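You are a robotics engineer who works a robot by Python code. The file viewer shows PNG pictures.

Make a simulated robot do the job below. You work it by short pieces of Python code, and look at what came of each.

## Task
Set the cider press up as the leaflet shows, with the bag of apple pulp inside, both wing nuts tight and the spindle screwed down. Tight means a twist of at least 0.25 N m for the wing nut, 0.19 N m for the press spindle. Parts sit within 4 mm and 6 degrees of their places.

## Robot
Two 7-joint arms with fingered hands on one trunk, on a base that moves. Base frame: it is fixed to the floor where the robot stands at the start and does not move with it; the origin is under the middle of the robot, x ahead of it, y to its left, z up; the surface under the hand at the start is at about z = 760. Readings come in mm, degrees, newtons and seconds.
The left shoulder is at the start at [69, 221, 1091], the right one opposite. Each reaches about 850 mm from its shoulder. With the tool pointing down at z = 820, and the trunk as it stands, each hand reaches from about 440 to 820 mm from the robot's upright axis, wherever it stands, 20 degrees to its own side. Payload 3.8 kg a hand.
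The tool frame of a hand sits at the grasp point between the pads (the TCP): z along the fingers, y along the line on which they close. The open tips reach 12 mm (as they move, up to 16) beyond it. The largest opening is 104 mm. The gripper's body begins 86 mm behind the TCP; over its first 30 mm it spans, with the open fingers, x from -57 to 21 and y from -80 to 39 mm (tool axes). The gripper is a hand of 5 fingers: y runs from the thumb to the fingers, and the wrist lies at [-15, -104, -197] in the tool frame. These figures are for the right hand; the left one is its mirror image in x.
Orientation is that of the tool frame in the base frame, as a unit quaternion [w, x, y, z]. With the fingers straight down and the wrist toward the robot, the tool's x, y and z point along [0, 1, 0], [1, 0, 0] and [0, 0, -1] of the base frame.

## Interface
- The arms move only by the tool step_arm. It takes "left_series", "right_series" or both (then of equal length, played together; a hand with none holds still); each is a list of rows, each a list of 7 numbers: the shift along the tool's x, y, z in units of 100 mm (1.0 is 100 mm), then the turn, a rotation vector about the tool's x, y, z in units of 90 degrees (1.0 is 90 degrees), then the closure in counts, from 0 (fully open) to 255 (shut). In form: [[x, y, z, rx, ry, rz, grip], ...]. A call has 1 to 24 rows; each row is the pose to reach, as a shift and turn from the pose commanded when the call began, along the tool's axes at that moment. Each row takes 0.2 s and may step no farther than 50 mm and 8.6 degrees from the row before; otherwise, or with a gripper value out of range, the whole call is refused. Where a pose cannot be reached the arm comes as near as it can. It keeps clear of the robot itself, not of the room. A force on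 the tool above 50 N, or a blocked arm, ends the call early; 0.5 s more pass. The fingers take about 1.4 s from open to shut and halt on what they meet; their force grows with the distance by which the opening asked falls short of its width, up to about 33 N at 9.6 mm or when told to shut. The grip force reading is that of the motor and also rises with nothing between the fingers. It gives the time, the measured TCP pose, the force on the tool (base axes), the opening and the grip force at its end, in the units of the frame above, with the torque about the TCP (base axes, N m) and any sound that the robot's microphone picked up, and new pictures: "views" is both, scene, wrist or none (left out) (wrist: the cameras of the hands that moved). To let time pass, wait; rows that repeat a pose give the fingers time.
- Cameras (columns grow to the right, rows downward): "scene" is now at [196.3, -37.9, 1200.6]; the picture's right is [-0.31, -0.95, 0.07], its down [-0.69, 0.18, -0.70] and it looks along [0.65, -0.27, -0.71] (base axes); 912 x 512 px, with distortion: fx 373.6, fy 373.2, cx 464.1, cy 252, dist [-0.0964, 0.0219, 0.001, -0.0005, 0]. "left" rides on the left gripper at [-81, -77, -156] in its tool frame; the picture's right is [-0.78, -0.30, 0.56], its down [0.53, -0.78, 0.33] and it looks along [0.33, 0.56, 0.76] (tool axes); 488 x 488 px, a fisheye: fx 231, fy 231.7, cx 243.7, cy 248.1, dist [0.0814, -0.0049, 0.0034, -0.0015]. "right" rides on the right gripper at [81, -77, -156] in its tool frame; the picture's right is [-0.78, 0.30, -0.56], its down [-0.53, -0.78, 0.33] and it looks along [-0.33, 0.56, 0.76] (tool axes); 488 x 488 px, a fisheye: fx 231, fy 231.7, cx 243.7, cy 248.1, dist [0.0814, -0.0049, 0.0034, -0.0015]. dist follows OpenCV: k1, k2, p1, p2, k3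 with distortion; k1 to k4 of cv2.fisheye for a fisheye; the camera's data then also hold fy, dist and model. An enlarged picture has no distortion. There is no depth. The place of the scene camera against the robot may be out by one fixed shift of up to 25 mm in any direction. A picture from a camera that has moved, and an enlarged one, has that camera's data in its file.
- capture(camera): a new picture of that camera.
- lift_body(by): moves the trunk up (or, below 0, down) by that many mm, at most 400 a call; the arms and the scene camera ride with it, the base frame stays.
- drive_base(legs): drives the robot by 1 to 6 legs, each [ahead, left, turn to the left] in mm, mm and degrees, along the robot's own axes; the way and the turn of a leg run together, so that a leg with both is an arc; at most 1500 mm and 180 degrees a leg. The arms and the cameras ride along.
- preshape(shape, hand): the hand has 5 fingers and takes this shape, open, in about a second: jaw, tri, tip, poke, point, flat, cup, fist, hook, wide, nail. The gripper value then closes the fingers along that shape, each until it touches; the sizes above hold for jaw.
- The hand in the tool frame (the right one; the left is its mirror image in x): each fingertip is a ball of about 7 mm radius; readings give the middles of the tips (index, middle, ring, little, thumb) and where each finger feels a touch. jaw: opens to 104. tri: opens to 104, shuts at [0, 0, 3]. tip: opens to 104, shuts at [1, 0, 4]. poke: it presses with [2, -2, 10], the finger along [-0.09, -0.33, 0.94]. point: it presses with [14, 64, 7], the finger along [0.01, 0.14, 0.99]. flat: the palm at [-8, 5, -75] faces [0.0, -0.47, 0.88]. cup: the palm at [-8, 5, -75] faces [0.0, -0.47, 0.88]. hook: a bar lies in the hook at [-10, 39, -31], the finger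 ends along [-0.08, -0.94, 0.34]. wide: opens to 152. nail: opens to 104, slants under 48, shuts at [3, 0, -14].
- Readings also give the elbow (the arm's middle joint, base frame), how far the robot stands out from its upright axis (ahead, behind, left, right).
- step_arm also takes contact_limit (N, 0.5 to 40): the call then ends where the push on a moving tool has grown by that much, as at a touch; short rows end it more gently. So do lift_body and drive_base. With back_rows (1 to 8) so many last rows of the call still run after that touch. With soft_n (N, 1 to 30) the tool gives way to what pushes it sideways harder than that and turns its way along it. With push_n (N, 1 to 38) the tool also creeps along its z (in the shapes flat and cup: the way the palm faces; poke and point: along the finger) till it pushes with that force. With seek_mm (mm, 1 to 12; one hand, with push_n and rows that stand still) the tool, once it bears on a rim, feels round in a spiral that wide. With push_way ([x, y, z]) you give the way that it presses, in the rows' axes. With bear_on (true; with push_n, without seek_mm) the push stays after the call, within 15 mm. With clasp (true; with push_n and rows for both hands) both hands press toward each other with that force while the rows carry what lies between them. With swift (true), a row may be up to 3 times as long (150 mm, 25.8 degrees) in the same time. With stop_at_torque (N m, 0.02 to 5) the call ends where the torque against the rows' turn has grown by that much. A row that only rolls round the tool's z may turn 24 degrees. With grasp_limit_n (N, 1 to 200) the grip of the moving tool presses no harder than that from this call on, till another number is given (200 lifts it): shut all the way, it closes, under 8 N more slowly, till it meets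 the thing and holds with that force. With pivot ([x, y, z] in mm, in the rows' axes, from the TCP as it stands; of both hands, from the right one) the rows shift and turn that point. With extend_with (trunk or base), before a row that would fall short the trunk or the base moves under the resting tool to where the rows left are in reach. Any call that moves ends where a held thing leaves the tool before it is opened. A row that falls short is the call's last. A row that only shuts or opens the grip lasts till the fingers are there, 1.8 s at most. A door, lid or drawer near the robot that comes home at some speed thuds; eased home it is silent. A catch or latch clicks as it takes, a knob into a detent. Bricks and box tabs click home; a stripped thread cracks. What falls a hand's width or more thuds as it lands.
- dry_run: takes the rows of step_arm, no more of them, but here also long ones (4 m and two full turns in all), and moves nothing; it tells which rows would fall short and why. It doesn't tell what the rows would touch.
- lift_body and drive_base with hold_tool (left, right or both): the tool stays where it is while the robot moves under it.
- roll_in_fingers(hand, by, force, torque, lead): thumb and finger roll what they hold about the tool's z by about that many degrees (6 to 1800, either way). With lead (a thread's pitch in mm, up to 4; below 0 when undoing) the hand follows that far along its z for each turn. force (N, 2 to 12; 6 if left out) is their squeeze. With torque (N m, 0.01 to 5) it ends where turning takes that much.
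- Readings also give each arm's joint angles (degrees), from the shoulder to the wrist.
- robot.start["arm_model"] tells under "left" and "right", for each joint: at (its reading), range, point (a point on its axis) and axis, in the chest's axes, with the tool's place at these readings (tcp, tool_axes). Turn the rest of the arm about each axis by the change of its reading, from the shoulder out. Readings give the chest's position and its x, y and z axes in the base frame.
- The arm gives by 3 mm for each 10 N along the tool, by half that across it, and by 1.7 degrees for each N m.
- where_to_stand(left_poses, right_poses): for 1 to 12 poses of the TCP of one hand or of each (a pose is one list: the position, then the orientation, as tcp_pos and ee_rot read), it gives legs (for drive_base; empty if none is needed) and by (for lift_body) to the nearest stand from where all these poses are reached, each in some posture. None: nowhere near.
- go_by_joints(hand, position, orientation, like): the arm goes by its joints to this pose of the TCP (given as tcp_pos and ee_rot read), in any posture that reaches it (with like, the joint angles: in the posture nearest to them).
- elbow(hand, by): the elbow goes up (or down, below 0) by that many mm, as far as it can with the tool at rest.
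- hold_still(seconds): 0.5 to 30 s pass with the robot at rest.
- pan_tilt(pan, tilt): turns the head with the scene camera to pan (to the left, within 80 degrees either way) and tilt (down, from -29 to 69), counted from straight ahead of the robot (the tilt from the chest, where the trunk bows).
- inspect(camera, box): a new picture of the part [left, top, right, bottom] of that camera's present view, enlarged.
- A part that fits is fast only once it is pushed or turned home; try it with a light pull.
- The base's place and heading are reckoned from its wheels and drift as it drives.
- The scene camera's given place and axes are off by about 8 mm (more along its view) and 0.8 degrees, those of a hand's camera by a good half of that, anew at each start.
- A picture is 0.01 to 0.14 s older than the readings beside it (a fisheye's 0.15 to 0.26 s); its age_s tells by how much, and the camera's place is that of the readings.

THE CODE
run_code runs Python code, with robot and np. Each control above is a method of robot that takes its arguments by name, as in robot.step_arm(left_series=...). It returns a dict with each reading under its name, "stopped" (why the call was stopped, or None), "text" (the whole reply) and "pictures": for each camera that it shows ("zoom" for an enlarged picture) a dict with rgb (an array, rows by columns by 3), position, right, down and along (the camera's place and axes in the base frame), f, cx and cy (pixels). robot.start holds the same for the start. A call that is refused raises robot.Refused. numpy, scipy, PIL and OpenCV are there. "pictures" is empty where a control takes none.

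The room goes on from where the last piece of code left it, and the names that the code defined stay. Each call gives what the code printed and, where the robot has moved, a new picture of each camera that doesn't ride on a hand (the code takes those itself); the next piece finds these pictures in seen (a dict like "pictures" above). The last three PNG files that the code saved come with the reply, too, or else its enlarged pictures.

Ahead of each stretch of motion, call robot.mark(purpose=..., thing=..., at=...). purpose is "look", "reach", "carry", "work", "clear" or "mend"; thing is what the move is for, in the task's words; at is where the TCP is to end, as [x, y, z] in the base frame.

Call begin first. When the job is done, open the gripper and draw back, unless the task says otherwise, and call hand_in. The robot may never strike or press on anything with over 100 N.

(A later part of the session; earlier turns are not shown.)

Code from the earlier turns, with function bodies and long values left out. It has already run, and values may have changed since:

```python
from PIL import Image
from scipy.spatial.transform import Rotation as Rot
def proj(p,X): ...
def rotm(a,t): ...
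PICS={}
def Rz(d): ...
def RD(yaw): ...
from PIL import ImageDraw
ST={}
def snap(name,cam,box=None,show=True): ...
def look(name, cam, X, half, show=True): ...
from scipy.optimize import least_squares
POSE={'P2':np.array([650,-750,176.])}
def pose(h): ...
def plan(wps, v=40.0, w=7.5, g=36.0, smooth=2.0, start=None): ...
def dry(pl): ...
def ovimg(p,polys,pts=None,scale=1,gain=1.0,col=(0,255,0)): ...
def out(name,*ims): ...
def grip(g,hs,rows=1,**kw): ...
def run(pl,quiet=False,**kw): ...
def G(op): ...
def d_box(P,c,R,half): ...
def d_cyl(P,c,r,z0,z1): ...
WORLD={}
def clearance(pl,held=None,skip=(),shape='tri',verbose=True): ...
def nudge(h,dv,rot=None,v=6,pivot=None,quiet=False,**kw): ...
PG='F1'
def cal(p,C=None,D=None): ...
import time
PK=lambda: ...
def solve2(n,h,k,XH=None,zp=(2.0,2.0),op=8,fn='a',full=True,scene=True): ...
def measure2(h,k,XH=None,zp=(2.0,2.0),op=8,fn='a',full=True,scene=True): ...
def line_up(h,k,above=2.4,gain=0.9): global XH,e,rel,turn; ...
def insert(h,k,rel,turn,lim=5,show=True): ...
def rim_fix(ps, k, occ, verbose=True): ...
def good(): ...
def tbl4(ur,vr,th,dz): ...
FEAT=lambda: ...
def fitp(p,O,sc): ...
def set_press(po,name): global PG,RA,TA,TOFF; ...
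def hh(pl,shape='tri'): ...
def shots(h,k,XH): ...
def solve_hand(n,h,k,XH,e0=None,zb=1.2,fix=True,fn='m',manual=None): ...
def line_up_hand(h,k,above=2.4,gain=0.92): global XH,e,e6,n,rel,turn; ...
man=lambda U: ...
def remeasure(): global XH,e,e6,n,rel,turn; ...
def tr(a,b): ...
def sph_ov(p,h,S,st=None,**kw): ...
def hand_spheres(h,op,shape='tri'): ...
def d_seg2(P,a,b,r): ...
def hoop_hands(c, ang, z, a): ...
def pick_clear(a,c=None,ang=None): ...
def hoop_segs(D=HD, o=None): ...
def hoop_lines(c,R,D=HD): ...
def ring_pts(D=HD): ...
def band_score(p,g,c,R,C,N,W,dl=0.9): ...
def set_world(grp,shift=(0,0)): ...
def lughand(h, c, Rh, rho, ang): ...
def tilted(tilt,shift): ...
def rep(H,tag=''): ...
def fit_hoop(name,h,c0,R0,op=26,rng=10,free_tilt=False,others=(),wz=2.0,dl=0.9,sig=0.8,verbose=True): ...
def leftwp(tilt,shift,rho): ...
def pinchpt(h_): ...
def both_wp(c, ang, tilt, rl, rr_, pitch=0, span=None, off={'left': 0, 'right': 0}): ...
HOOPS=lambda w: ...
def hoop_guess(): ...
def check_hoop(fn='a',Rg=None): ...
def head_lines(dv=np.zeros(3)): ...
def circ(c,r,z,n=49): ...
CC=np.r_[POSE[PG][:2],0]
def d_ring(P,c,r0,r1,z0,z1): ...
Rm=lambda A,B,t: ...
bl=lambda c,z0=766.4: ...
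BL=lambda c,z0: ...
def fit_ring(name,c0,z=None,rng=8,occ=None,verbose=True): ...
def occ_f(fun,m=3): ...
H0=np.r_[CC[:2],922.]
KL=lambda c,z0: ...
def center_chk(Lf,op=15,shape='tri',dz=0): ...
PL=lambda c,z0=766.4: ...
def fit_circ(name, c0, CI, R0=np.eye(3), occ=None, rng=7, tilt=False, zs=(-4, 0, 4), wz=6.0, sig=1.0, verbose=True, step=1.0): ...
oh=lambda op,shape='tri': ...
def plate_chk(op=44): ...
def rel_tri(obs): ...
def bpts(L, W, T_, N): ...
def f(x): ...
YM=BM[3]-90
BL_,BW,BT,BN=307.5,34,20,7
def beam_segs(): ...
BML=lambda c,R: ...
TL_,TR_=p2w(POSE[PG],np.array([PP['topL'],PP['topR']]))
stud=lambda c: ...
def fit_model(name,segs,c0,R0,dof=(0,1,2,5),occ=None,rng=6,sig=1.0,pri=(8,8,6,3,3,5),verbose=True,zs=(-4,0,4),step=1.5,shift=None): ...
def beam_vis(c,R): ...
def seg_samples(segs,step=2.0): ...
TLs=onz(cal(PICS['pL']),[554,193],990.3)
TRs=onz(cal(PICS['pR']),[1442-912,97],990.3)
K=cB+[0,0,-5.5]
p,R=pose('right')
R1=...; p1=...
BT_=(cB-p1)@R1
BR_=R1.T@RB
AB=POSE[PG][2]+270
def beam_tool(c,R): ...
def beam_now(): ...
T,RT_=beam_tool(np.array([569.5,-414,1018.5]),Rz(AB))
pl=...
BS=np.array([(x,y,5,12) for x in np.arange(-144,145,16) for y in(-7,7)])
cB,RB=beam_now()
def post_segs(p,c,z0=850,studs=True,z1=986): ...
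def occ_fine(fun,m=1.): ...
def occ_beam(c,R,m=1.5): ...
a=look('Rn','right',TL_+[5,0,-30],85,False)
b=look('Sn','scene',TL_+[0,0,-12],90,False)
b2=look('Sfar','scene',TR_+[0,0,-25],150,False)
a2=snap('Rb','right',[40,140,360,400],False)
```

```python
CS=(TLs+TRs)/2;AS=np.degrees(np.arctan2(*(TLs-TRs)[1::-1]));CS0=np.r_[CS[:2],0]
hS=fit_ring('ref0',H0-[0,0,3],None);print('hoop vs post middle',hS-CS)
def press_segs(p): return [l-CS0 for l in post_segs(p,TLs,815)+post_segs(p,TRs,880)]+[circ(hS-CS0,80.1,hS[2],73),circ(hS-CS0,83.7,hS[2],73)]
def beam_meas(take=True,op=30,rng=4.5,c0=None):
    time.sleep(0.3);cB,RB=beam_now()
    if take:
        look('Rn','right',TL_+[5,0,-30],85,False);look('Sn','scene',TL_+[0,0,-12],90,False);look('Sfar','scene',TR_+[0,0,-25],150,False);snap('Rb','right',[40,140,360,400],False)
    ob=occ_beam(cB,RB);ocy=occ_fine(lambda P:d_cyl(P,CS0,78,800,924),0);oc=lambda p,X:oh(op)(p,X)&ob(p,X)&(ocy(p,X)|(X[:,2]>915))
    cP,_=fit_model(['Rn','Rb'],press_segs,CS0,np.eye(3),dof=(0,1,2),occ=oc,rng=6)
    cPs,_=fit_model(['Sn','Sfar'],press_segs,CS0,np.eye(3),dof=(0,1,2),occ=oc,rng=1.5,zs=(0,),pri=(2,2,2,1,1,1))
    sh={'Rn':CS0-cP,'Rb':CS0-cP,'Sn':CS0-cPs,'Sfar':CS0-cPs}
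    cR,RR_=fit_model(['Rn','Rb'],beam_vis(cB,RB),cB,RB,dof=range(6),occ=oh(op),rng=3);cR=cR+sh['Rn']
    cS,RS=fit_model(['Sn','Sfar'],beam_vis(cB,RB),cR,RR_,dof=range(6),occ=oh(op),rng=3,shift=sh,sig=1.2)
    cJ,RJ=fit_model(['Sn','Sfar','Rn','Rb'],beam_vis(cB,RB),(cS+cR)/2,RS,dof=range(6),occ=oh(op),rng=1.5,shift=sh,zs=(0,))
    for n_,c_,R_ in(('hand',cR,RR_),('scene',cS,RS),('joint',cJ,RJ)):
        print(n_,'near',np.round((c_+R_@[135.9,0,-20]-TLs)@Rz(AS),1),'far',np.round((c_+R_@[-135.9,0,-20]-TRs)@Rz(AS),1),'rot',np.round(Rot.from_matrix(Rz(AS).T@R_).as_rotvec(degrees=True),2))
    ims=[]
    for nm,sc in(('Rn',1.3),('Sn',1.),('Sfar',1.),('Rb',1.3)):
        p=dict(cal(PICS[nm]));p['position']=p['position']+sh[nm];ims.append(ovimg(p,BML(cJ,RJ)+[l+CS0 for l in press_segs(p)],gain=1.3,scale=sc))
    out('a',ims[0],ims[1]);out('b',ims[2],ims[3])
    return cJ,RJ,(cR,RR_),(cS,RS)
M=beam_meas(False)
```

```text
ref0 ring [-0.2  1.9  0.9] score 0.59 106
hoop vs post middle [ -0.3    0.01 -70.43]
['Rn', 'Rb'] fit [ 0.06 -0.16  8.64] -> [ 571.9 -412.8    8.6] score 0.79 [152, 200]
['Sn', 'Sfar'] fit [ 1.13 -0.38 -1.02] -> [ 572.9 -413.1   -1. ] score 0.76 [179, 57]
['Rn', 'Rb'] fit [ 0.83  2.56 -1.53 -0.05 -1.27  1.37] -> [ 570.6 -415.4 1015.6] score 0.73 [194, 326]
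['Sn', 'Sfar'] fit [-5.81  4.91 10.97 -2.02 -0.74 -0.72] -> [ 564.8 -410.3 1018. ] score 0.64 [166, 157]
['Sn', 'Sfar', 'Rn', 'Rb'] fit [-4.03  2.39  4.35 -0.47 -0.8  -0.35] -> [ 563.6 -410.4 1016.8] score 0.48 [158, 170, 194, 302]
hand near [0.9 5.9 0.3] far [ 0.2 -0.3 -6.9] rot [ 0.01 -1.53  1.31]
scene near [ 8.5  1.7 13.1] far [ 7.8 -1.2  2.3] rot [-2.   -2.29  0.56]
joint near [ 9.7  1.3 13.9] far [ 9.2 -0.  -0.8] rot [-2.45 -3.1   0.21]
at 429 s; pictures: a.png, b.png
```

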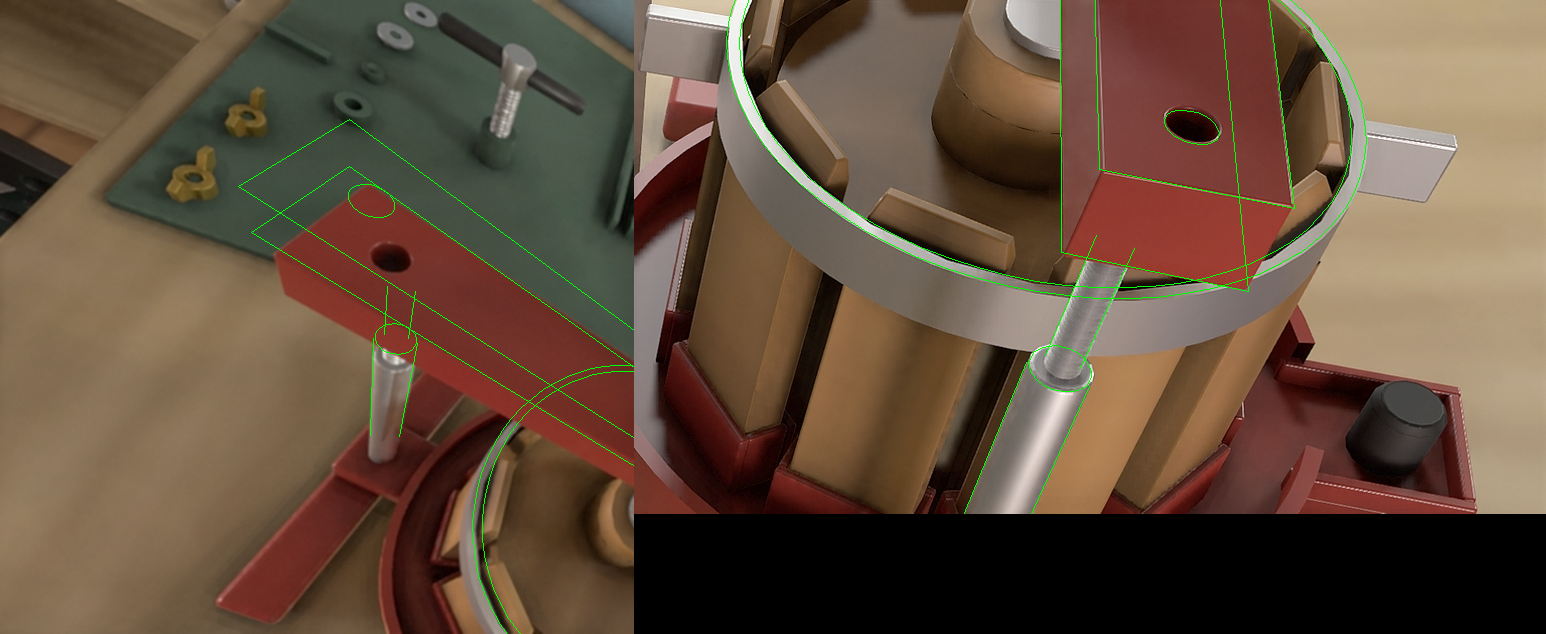

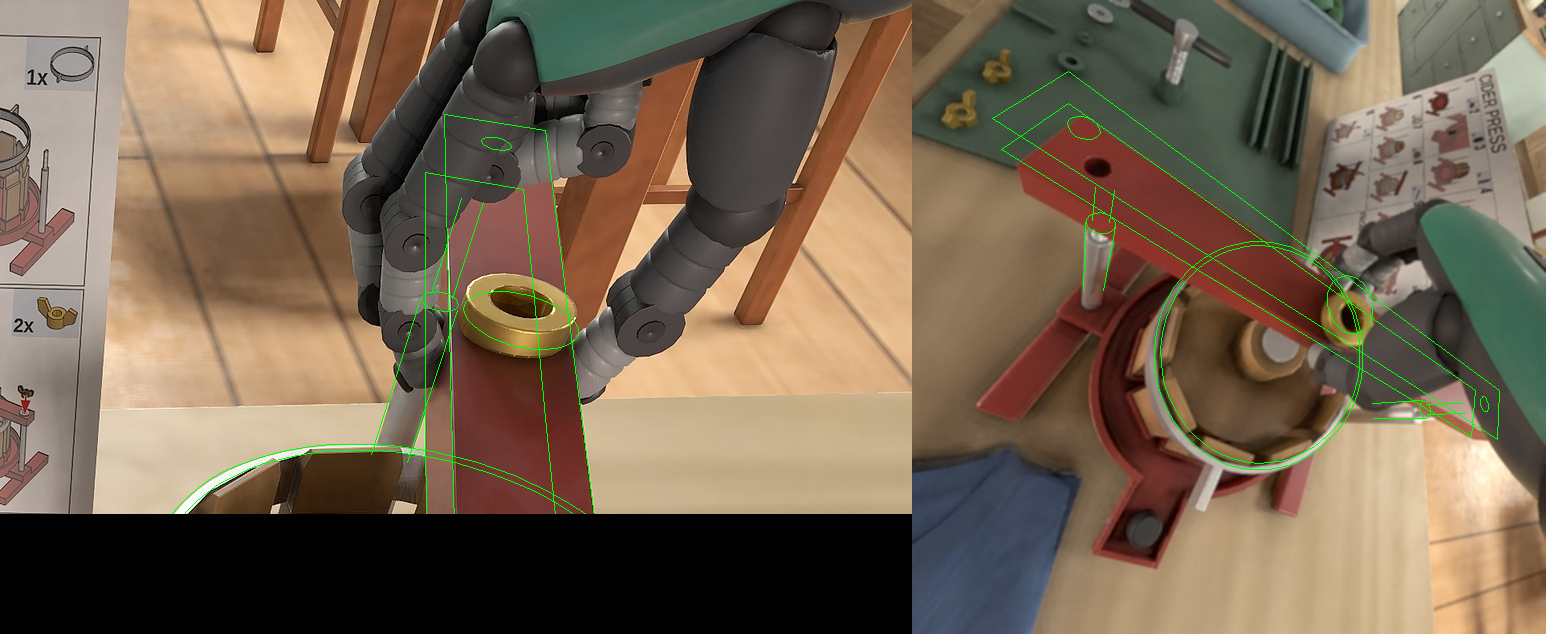

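```python
def gridim(p,sc=1.,gain=1.3,step=50,polys=[]):
    im=Image.fromarray(ovimg(p,polys,gain=gain,scale=sc));d=ImageDraw.Draw(im);H_,W_=p['rgb'].shape[:2]
    for x in range(0,W_,step):
        for y in range(0,H_,step):
            X,Y=(x+.5)*sc-.5,(y+.5)*sc-.5;d.line([X-2,Y,X+2,Y],fill=(0,255,255));d.line([X,Y-2,X,Y+2],fill=(0,255,255))
            if x==0 and y: d.text((X+4,Y-5),str(y),fill=(0,255,255))
            if y==0: d.text((X+3,Y+2),str(x),fill=(0,255,255))
    return np.array(im)
a=look('Rn2','right',TL_+[5,0,-8],45,False);a3=look('Rf2','right',TR_+[0,0,-25],60,False);a4=look('Rc2','right',CC+[0,0,990],60,False)
out('a',gridim(a,1.8),gridim(a3,1.8));out('b',gridim(a4,1.5),gridim(PICS['Sfar'],1.3));out('c',gridim(PICS['Sn'],1.8))
```

```text
at 429 s; pictures: a.png, b.png, c.png
```

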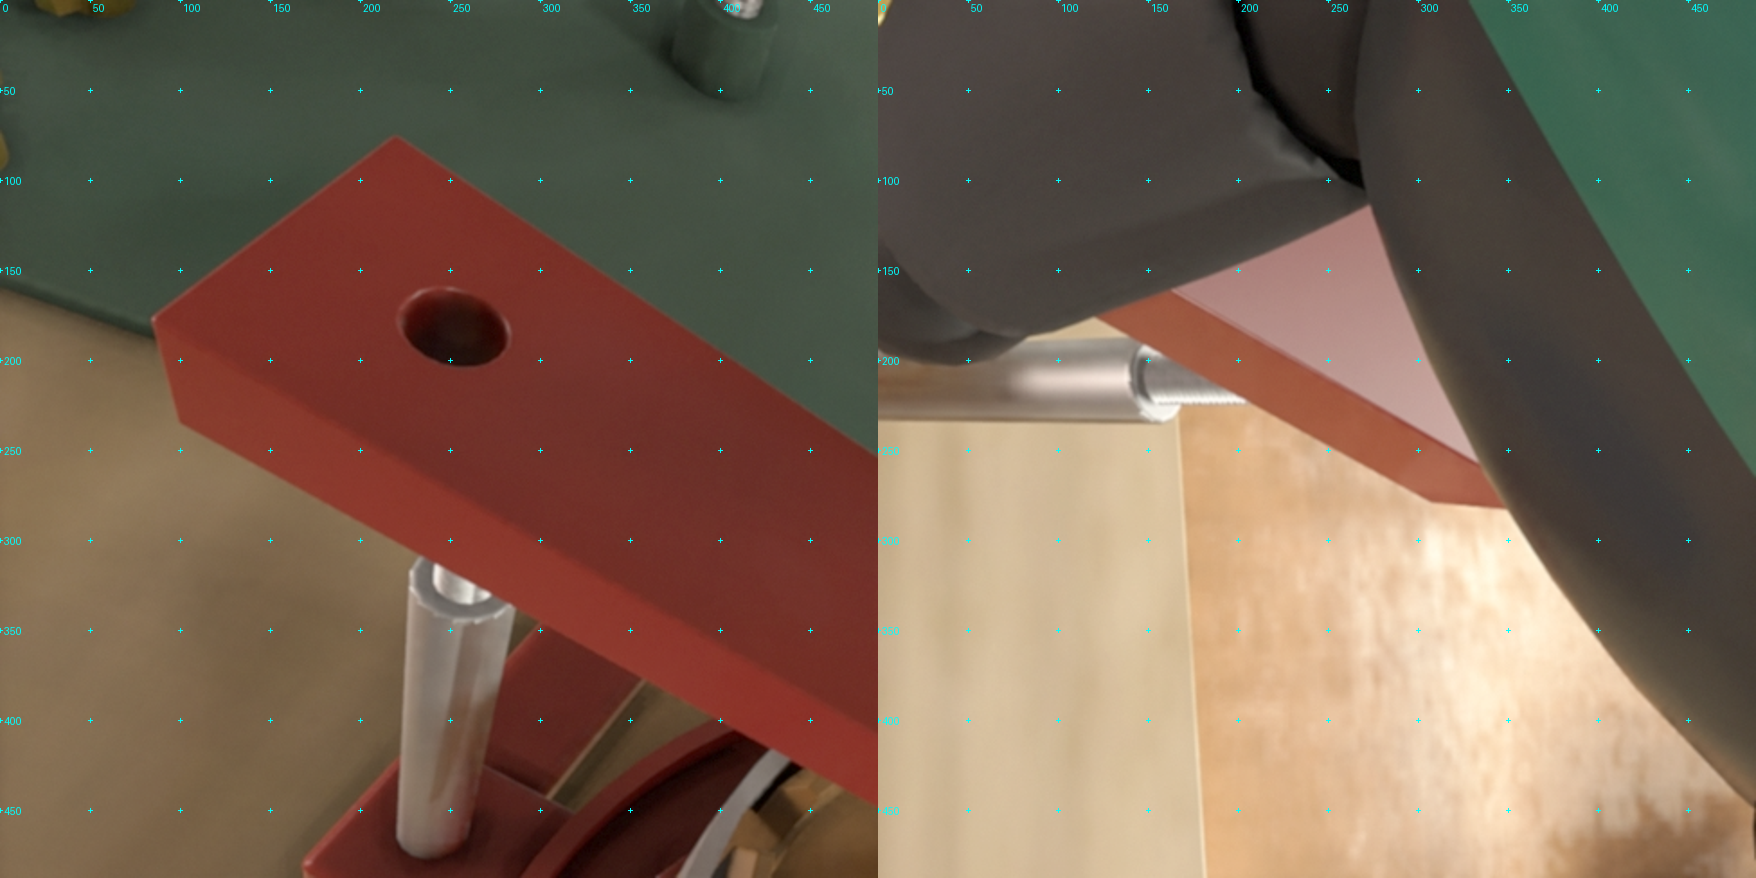

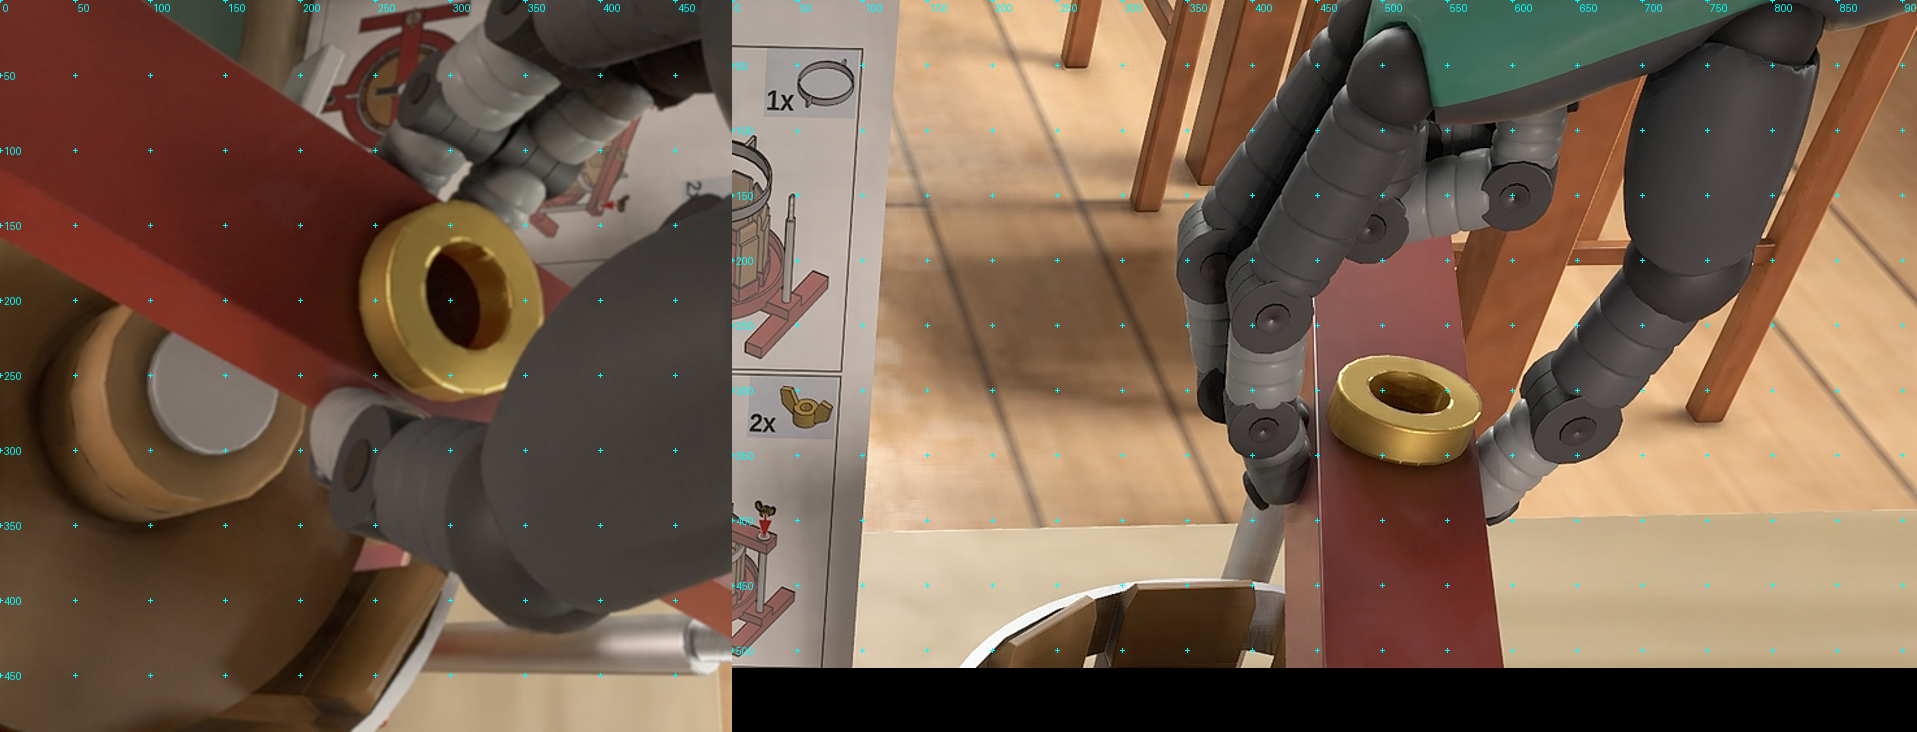

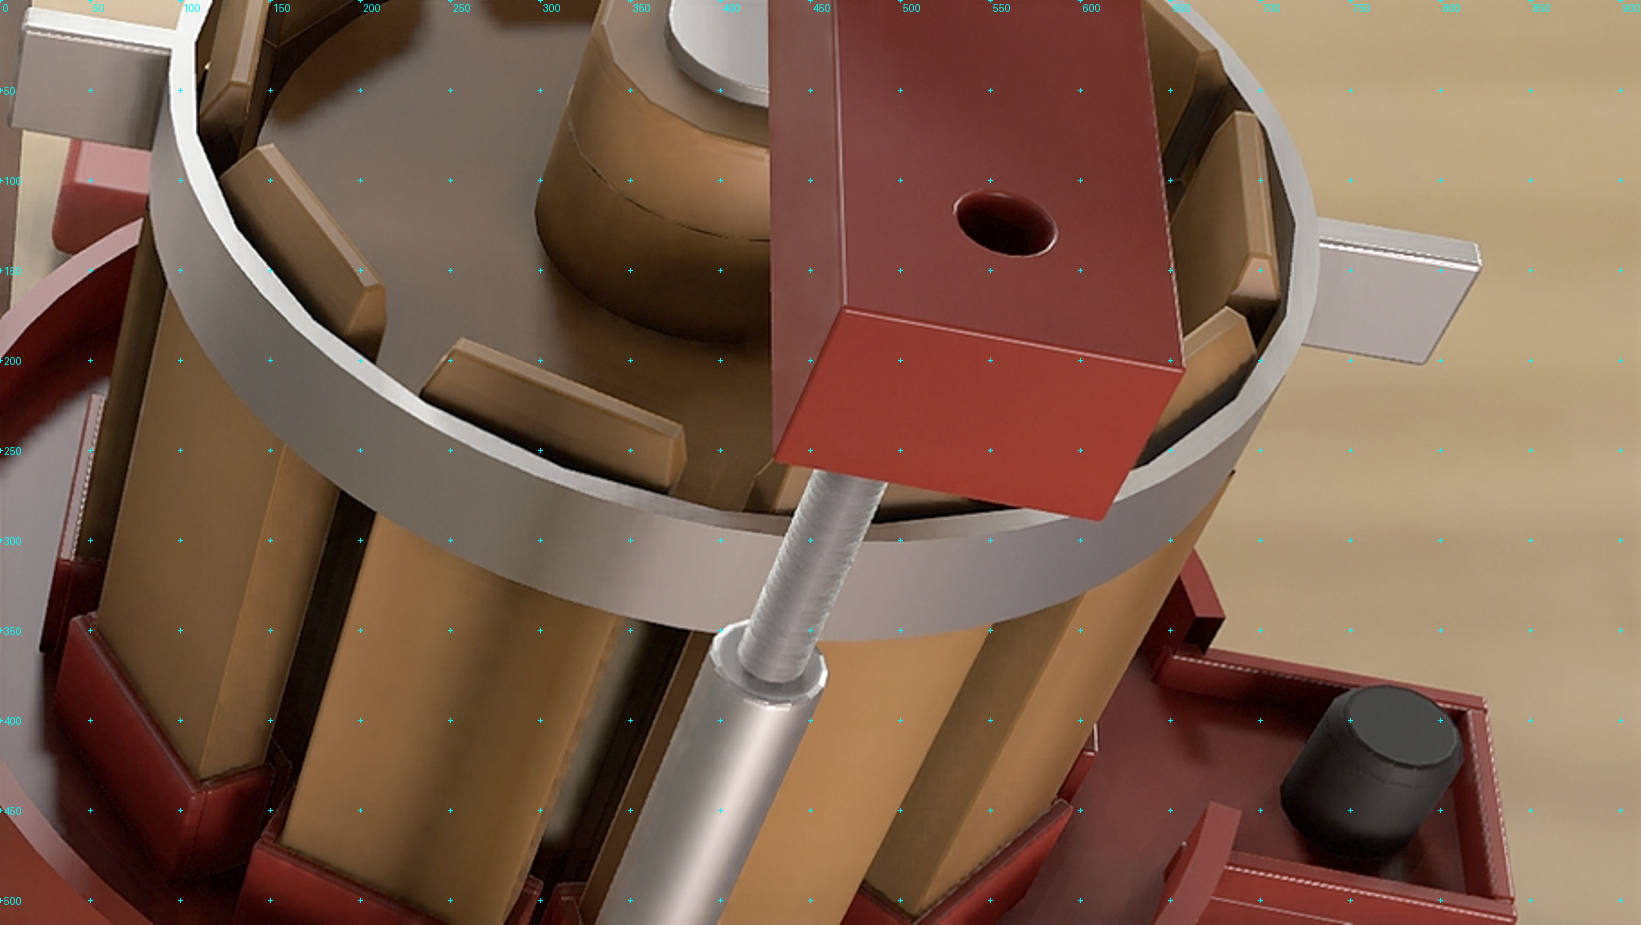

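```python
def P_(x,y,sc,ox=0): return (np.array([x-ox,y])+.5)/sc-.5
DISC=hS+[-0.9,1.1,19.2]
def beam_solve(obs,c0,R0,dims=None,verbose=True):
    cams={nm:cal(PICS[nm]) for nm in {o[0] for o in obs}}
    def un(x):
        c=c0+x[:3];R=R0@Rot.from_rotvec(np.radians(x[3:6])).as_matrix();L,W,T_,N=(np.array([307.5,34,20,7])+x[12:16]) if dims is None else dims;return c,R,L,W,T_,N
    def pr(nm,X,x):
        p=cams[nm]
        if p['cam']!='scene': X=(X-CS)@Rot.from_rotvec(np.radians(x[9:12])).as_matrix().T+CS+x[6:9]
        else: X=X+x[16:19]
        return proj(p,X)
    def f(x):
        c,R,L,W,T_,N=un(x);e=[];B=lambda a,b,z:c+R@[a*L/2,b*W/2,-z*T_]
        for nm,k,uv in obs:
            p=cams[nm];sc=np.linalg.norm(c-p['position'])/p['f']/0.3
            if k[0]=='line':
                A_,B_=pr(nm,np.array([B(-1,*k[1:]),B(0.5,*k[1:])]),x);t=(B_-A_)/np.linalg.norm(B_-A_);e.append([((uv-A_)@[-t[1],t[0]])*sc]);continue
            X={'hn':c+R@[135.7,0,0],'hf':c+R@[-135.7,0,0],'nut':c+R@[0,0,N],'sn':TLs-[0,0,42.5],'sf':TRs-[0,0,42.5],'tn':TLs,'tf':TRs,'disc':DISC}[k] if isinstance(k,str) else B(*k)
            e.append((pr(nm,X,x)[0]-uv)*sc)
        return np.r_[np.concatenate(e),x[6:9]/8,x[9:12]/0.6,x[12:16]/[1.5,.7,1,1],x[16:19]/0.7]
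    s=least_squares(f,np.zeros(19),loss='soft_l1');c,R,L,W,T_,N=un(s.x)
    if verbose: print('res',np.round(s.fun[:-13],1),'\nhand',np.round(s.x[6:12],2),'dims',np.round([L,W,T_,N],1),'scene',np.round(s.x[16:],1))
    C=np.linalg.inv(s.jac.T@s.jac);print('sd',np.round(np.sqrt(np.diag(C))[:6],2))
    print('near',np.round((c+R@[135.7,0,-T_]-TLs)@Rz(AS),1),'far',np.round((c+R@[-135.7,0,-T_]-TRs)@Rz(AS),1),'rot',np.round(Rot.from_matrix(Rz(AS).T@R).as_rotvec(degrees=True),2))
    return c,R,(L,W,T_,N),s.x
obs=[('Rn2',(1,-1,0),P_(396,135,1.8)),('Rn2',(1,1,0),P_(152,319,1.8)),('Rn2',(1,1,1),P_(180,422,1.8)),('Rn2','hn',P_(454,326,1.8)),('Rn2','sn',P_(461,583,1.8)),
('Rf2',(-1,1,1),P_(1431,502,1.8,878)),('Rf2','sf',P_(1155,382,1.8,878)),('Rf2',('line',1,0),P_(1170,290,1.8,878)),('Rf2',('line',1,0),P_(1482,467,1.8,878)),('Rf2',('line',1,1),P_(1096,318,1.8,878)),
('Rc2','nut',P_(469,293,1.5)),('Rc2','disc',P_(214,385,1.5)),
('Sfar','nut',P_(1409,392,1.3,732)),('Sfar',('line',1,0),P_(1452,237,1.3,732)),('Sfar',('line',1,0),P_(1504,667,1.3,732)),('Sfar',('line',-1,0),P_(1314,300,1.3,732)),('Sfar',('line',-1,0),P_(1324,667,1.3,732)),('Sfar',('line',-1,1),P_(1285,520,1.3,732)),
('Sn',(1,-1,0),P_(844,307,1.8)),('Sn',(1,1,0),P_(1185,370,1.8)),('Sn',(1,-1,1),P_(774,460,1.8)),('Sn',(1,1,1),P_(1101,521,1.8)),('Sn','hn',P_(1005,223,1.8)),('Sn','sn',P_(769,664,1.8))]
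cJ,RJ,BD,xs=beam_solve(obs,*beam_now())
```

```text
res [ 0.1  0.5  0.2 -0.5 -0.5 -0.3 -0.1  0.4  0.1 -0.4  0.5  0.4 -0.9 -1.8 -0.7  0.  -0.1 -0.9  0.9  2.5  0.8  0.5 -0.2 -0.3 -0.1 -0.6  0.4 -0.4 -0.4 -0.4  0.6
 -0.3 -0.3 -0.2 -0.3  0.1  0.2  0.6  0.7  0.4] 
hand [ 0.3  -3.39 -1.18 -0.43  0.38 -0.11] dims [306.7  33.6  21.6   7.9] scene [ 0.2 -0.  -0. ]
sd [0.3  0.34 0.5  0.3  0.14 0.07]
near [2.7 2.7 7.8] far [ 2.3 -2.8  3.6] rot [-2.01 -0.91  1.13]
at 429 s; pictures: none, as the robot has not moved
```

```python
def beam_move(c,R,ct,Rt,v=5,**kw):
    p,Rh=pose('right');dR=Rt@R.T
    return run(plan([{'right':(ct+dR@(p-c),dR@Rh,None)}],v=v,w=1.2,smooth=1),**kw)
Rt=Rz(AS)@rotm([0,1,0],np.radians(0.6));ct=TLs+[0,0,3.5]-Rt@[135.5,0,-BD[2]]
pa,Ra=pose('right');r=beam_move(cJ,RJ,ct,Rt);pb_,Rb_=pose('right')
def beam_pred(c,R,pa,Ra): pb_,Rb_=pose('right');dR=Rb_@Ra.T;return pb_+dR@(c-pa),dR@R
cP_,RP_=beam_pred(cJ,RJ,pa,Ra)
BL_,BW,BT,BN=BD;BSG=beam_segs()
def beam_pics():
    time.sleep(0.4)
    look('Rn2','right',TL_+[5,0,-8],45,False);look('Rf2','right',TR_+[0,0,-25],60,False);look('Rc2','right',CC+[0,0,990],60,False);look('Sn','scene',TL_+[0,0,-12],90,False);look('Sfar','scene',TR_+[0,0,-25],150,False)
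    out('a',gridim(PICS['Rn2'],1.8),gridim(PICS['Rf2'],1.8));out('b',gridim(PICS['Rc2'],1.5),gridim(PICS['Sfar'],1.3));out('c',gridim(PICS['Sn'],1.8))
beam_pics()
```

```text
t=429.7 stopped=None
 right: [ 570.7 -414.1 1011.9] yaw 63.8 z[ 0.04 -0.01 -1.  ] F[0.8, 0.4, -5.4] T[-0.01, 0.03, 0.0] open 28.4 gf 18.1 q[ 72  70 -53  92 106 -75 -44] elb[ 220 -600 1134]
 {'right_touch': [[8.1, 18.4, 3.9], [-8.0, 17.3, 4.0], None, None, [-0.2, -16.5, 2.9]]}
at 430 s; pictures: scene, a.png, b.png, c.png
```

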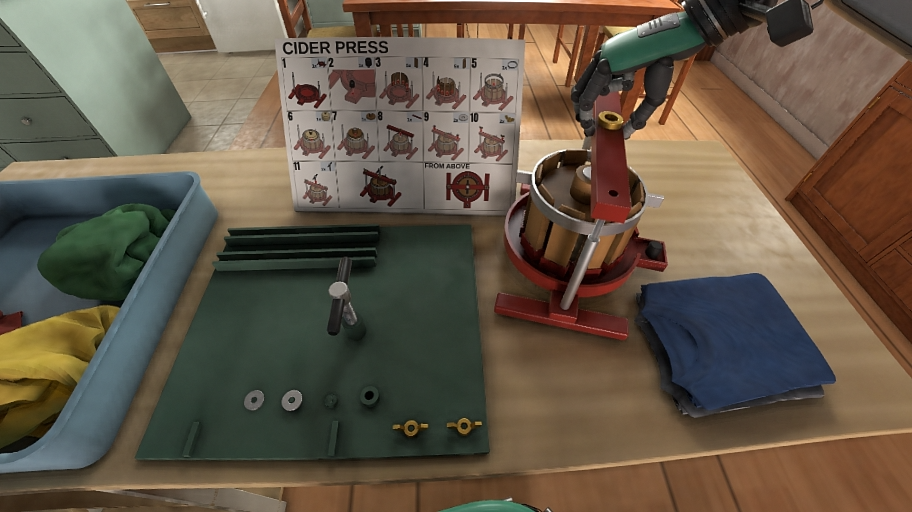

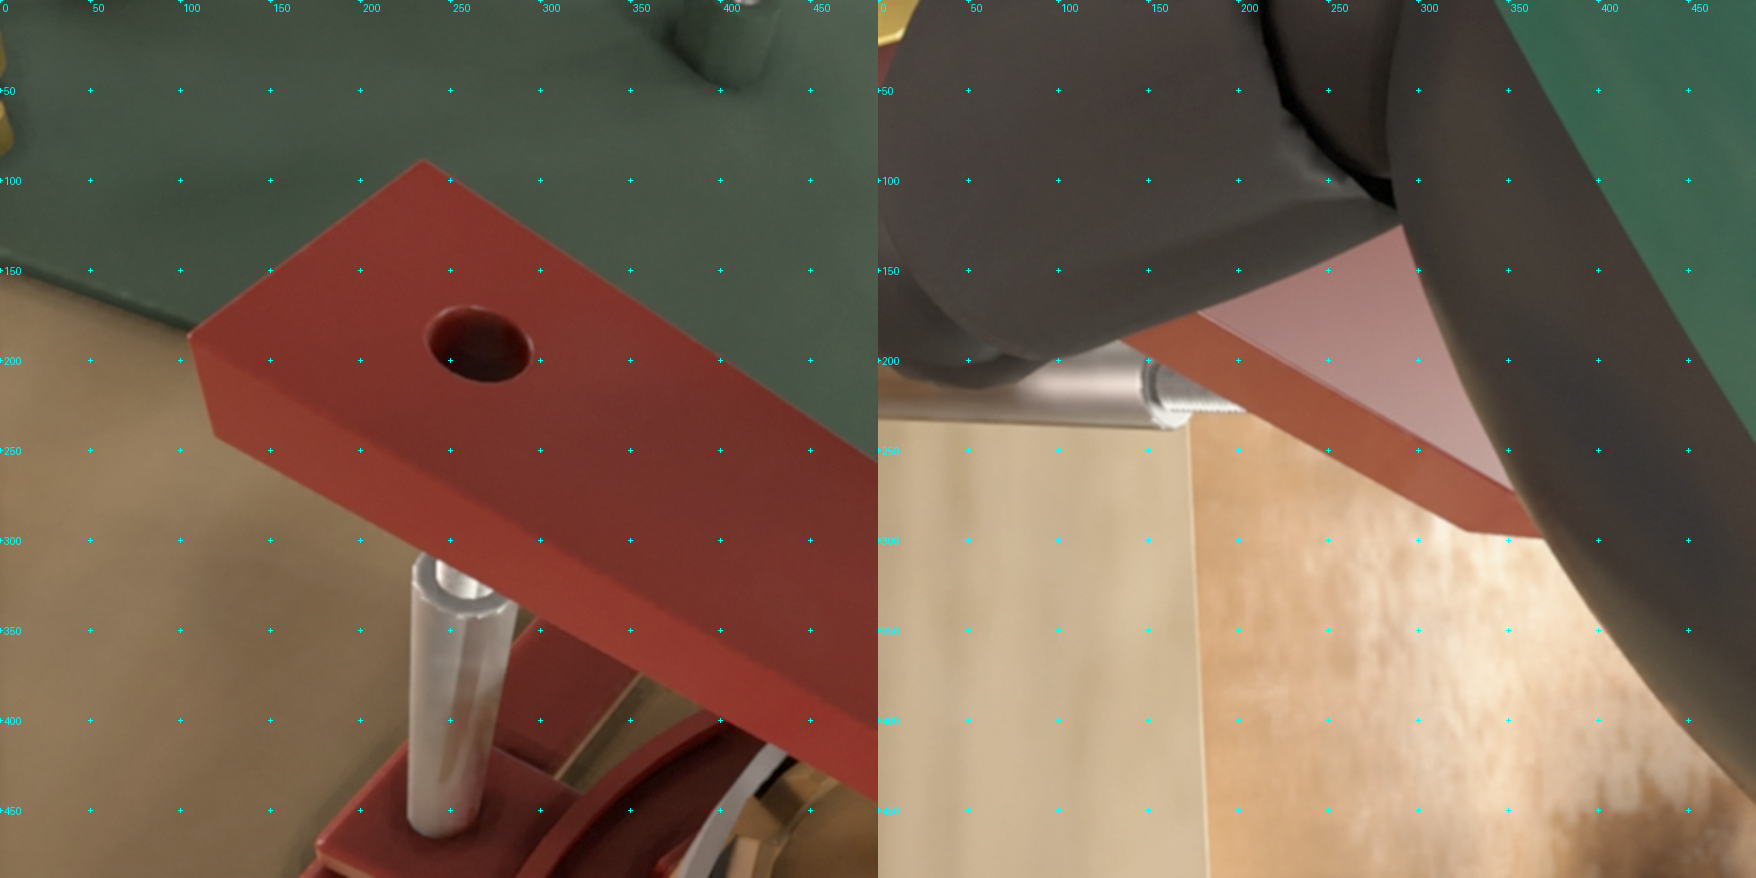

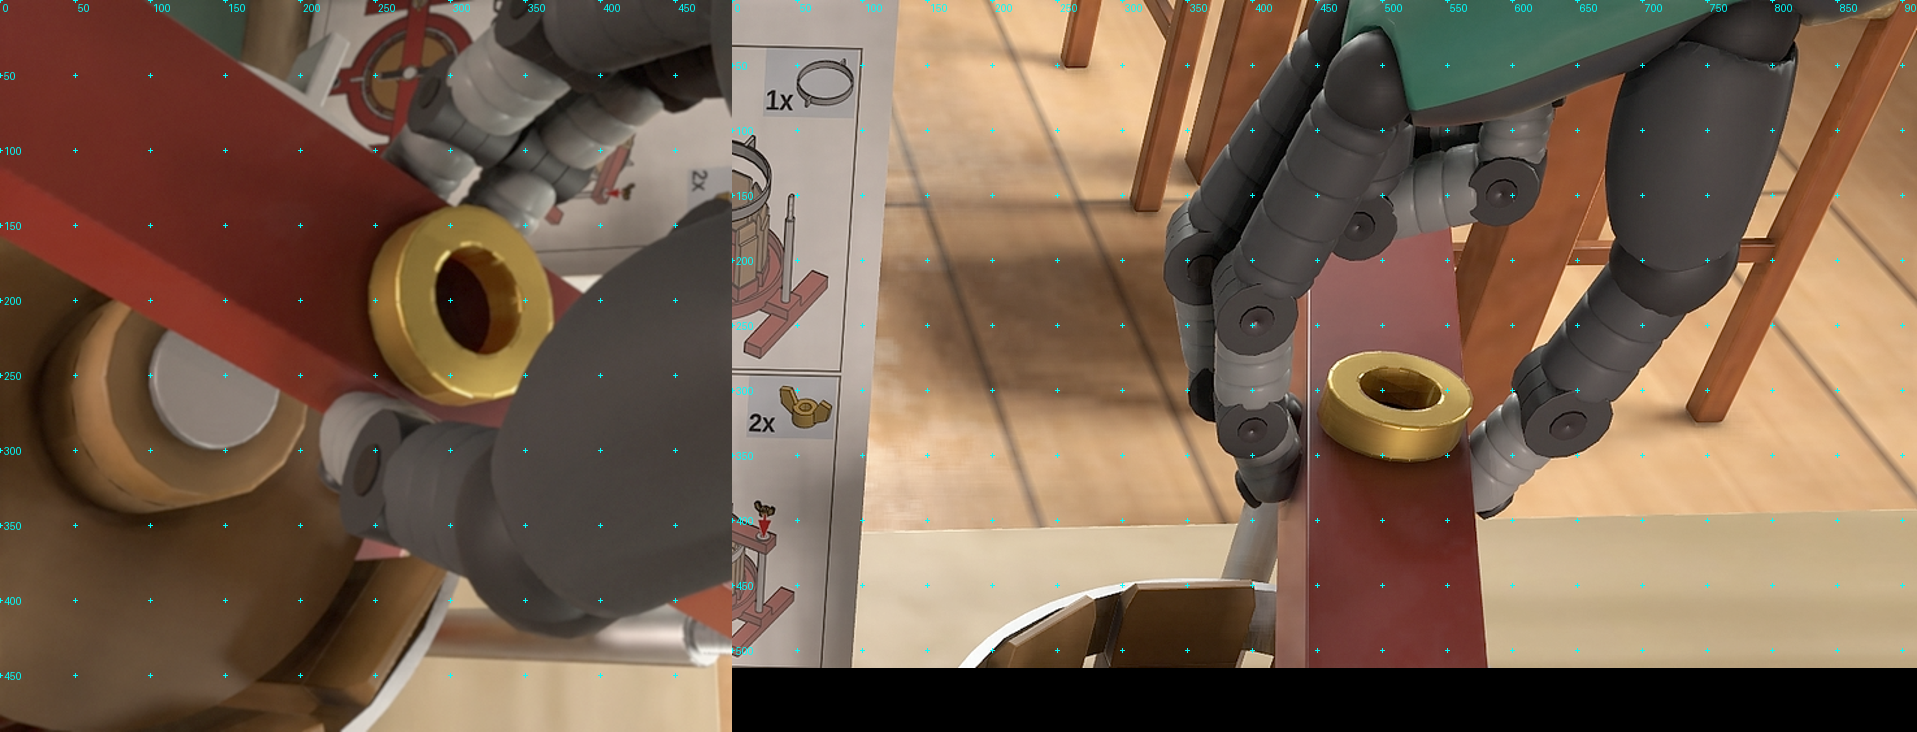

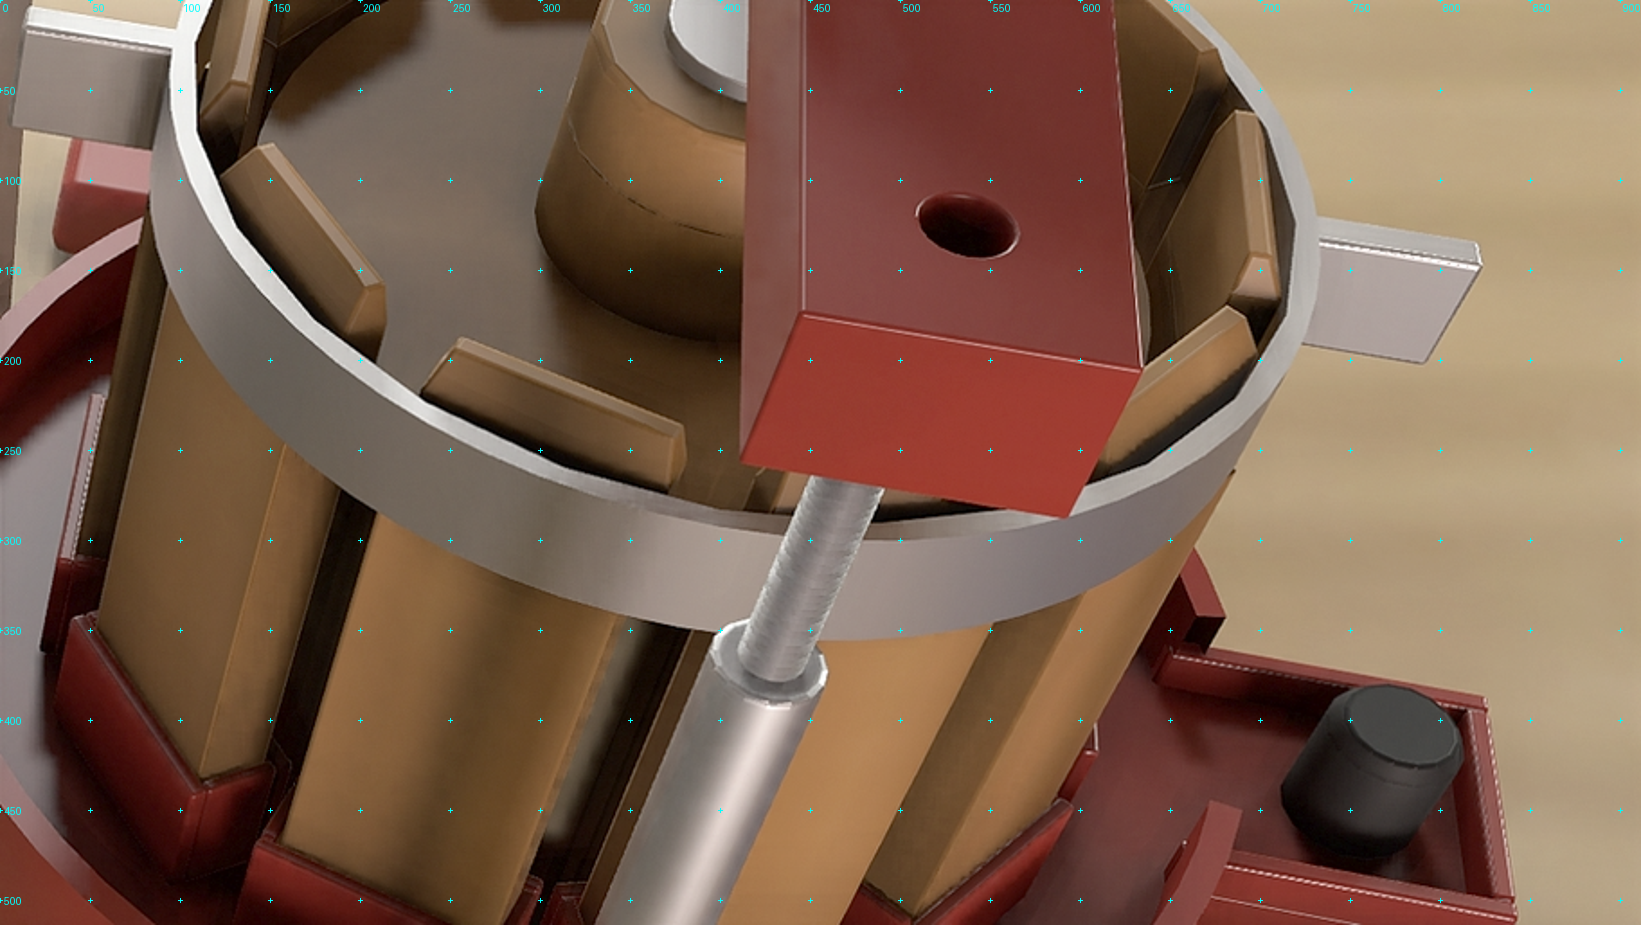

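```python
obs=[('Rn2',(1,-1,0),P_(423,158,1.8)),('Rn2',(1,1,0),P_(187,335,1.8)),('Rn2',(1,1,1),P_(215,436,1.8)),('Rn2','hn',P_(478,344,1.8)),('Rn2','sn',P_(465,580,1.8)),
('Rf2',(-1,1,1),P_(1467,532,1.8,878)),('Rf2','sf',P_(1167,389,1.8,878)),('Rf2',('line',1,0),P_(1197,312,1.8,878)),('Rf2',('line',1,0),P_(1516,495,1.8,878)),('Rf2',('line',1,1),P_(1119,341,1.8,878)),
('Rc2','nut',P_(478,297,1.5)),
('Sfar','nut',P_(1399,388,1.3,732)),('Sfar',('line',1,0),P_(1451,229,1.3,732)),('Sfar',('line',1,0),P_(1488,667,1.3,732)),('Sfar',('line',-1,0),P_(1309,300,1.3,732)),('Sfar',('line',-1,0),P_(1307,667,1.3,732)),('Sfar',('line',-1,1),P_(1279,520,1.3,732)),
('Sn',(1,-1,0),P_(802,312,1.8)),('Sn',(1,1,0),P_(1142,370,1.8)),('Sn',(1,-1,1),P_(740,461,1.8)),('Sn',(1,1,1),P_(1068,517,1.8)),('Sn','hn',P_(968,225,1.8)),('Sn','sn',P_(769,664,1.8))]
cJ,RJ,BD,xs=beam_solve(obs,cP_,RP_)
print(np.round((cP_+RP_@[135.7,0,-BT]-TLs)@Rz(AS),1),np.round((cP_+RP_@[-135.7,0,-BT]-TRs)@Rz(AS),1))
```

```text
res [ 0.1  0.8  0.2 -0.  -0.9 -0.7  0.1 -0.2  0.3  0.   0.4  0.4 -0.7 -0.8 -0.4 -0.1 -0.3 -0.2  1.6  0.9  0.2 -0.1 -0.  -0.6 -0.1 -0.5 -0.1 -0.4  0.9 -0.5  0.2
 -0.1 -0.6  0.4 -0.4  0.6  0.6 -0. ] 
hand [-0.54 -4.17  0.14 -0.75 -0.21 -0.38] dims [306.6  33.6  21.5   7.9] scene [0.2 0.1 0.1]
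sd [0.31 0.35 0.51 0.32 0.14 0.07]
near [0.8 0.3 5.5] far [ 0.3 -2.3  5.2] rot [-0.4  -0.07  0.54]
[ 1.3 -2.9  4.4] [ 0.8 -3.7  6.9]
at 430 s; pictures: none, as the robot has not moved
```

```python
Rt=Rz(AS-0.1)@rotm([0,1,0],np.radians(0.5));ct=TLs+[0,0,2.5]-Rt@[135.5,0,-BD[2]]
p,Rh=pose('right');dR=Rt@RJ.T;p1=ct+dR@(p-cJ);R1=dR@Rh;pa,Ra=p,Rh
robot.mark(purpose='carry',thing='beam',at=list(p1-[0,0,45]))
r=run(plan([{'right':(p1,R1,None),'w':0.5,'v':2},{'right':(p1-[0,0,16],R1,None),'v':2.5}],smooth=1),contact_limit=2.0)
beam_pics()
cP_,RP_=beam_pred(cJ,RJ,pa,Ra);print(np.round((cP_+RP_@[135.7,0,-BT]-TLs)@Rz(AS),1),np.round((cP_+RP_@[-135.7,0,-BT]-TRs)@Rz(AS),1))
```

```text
t=431.4 stopped=stopped in row 6 (right hand): the force on the tool changed by as much as was asked; the commanded pose now lies on the row's line, as far along as the tool got
 right: [ 570.3 -415.  1008. ] yaw 63.2 z[ 0.04 -0.02 -1.  ] F[-0.5, 0.2, -5.6] T[-0.01, 0.01, 0.0] open 28.8 gf 18.0 q[ 71  70 -53  93 105 -74 -44] elb[ 218 -600 1133]
 {'right_touch': [[7.3, 18.1, 3.7], [-9.0, 18.1, 3.9], None, None, [0.0, -16.9, 3.3]]}
[0.6 0.  0.3] [0.1 0.3 2.3]
at 431 s; pictures: scene, a.png, b.png, c.png
```

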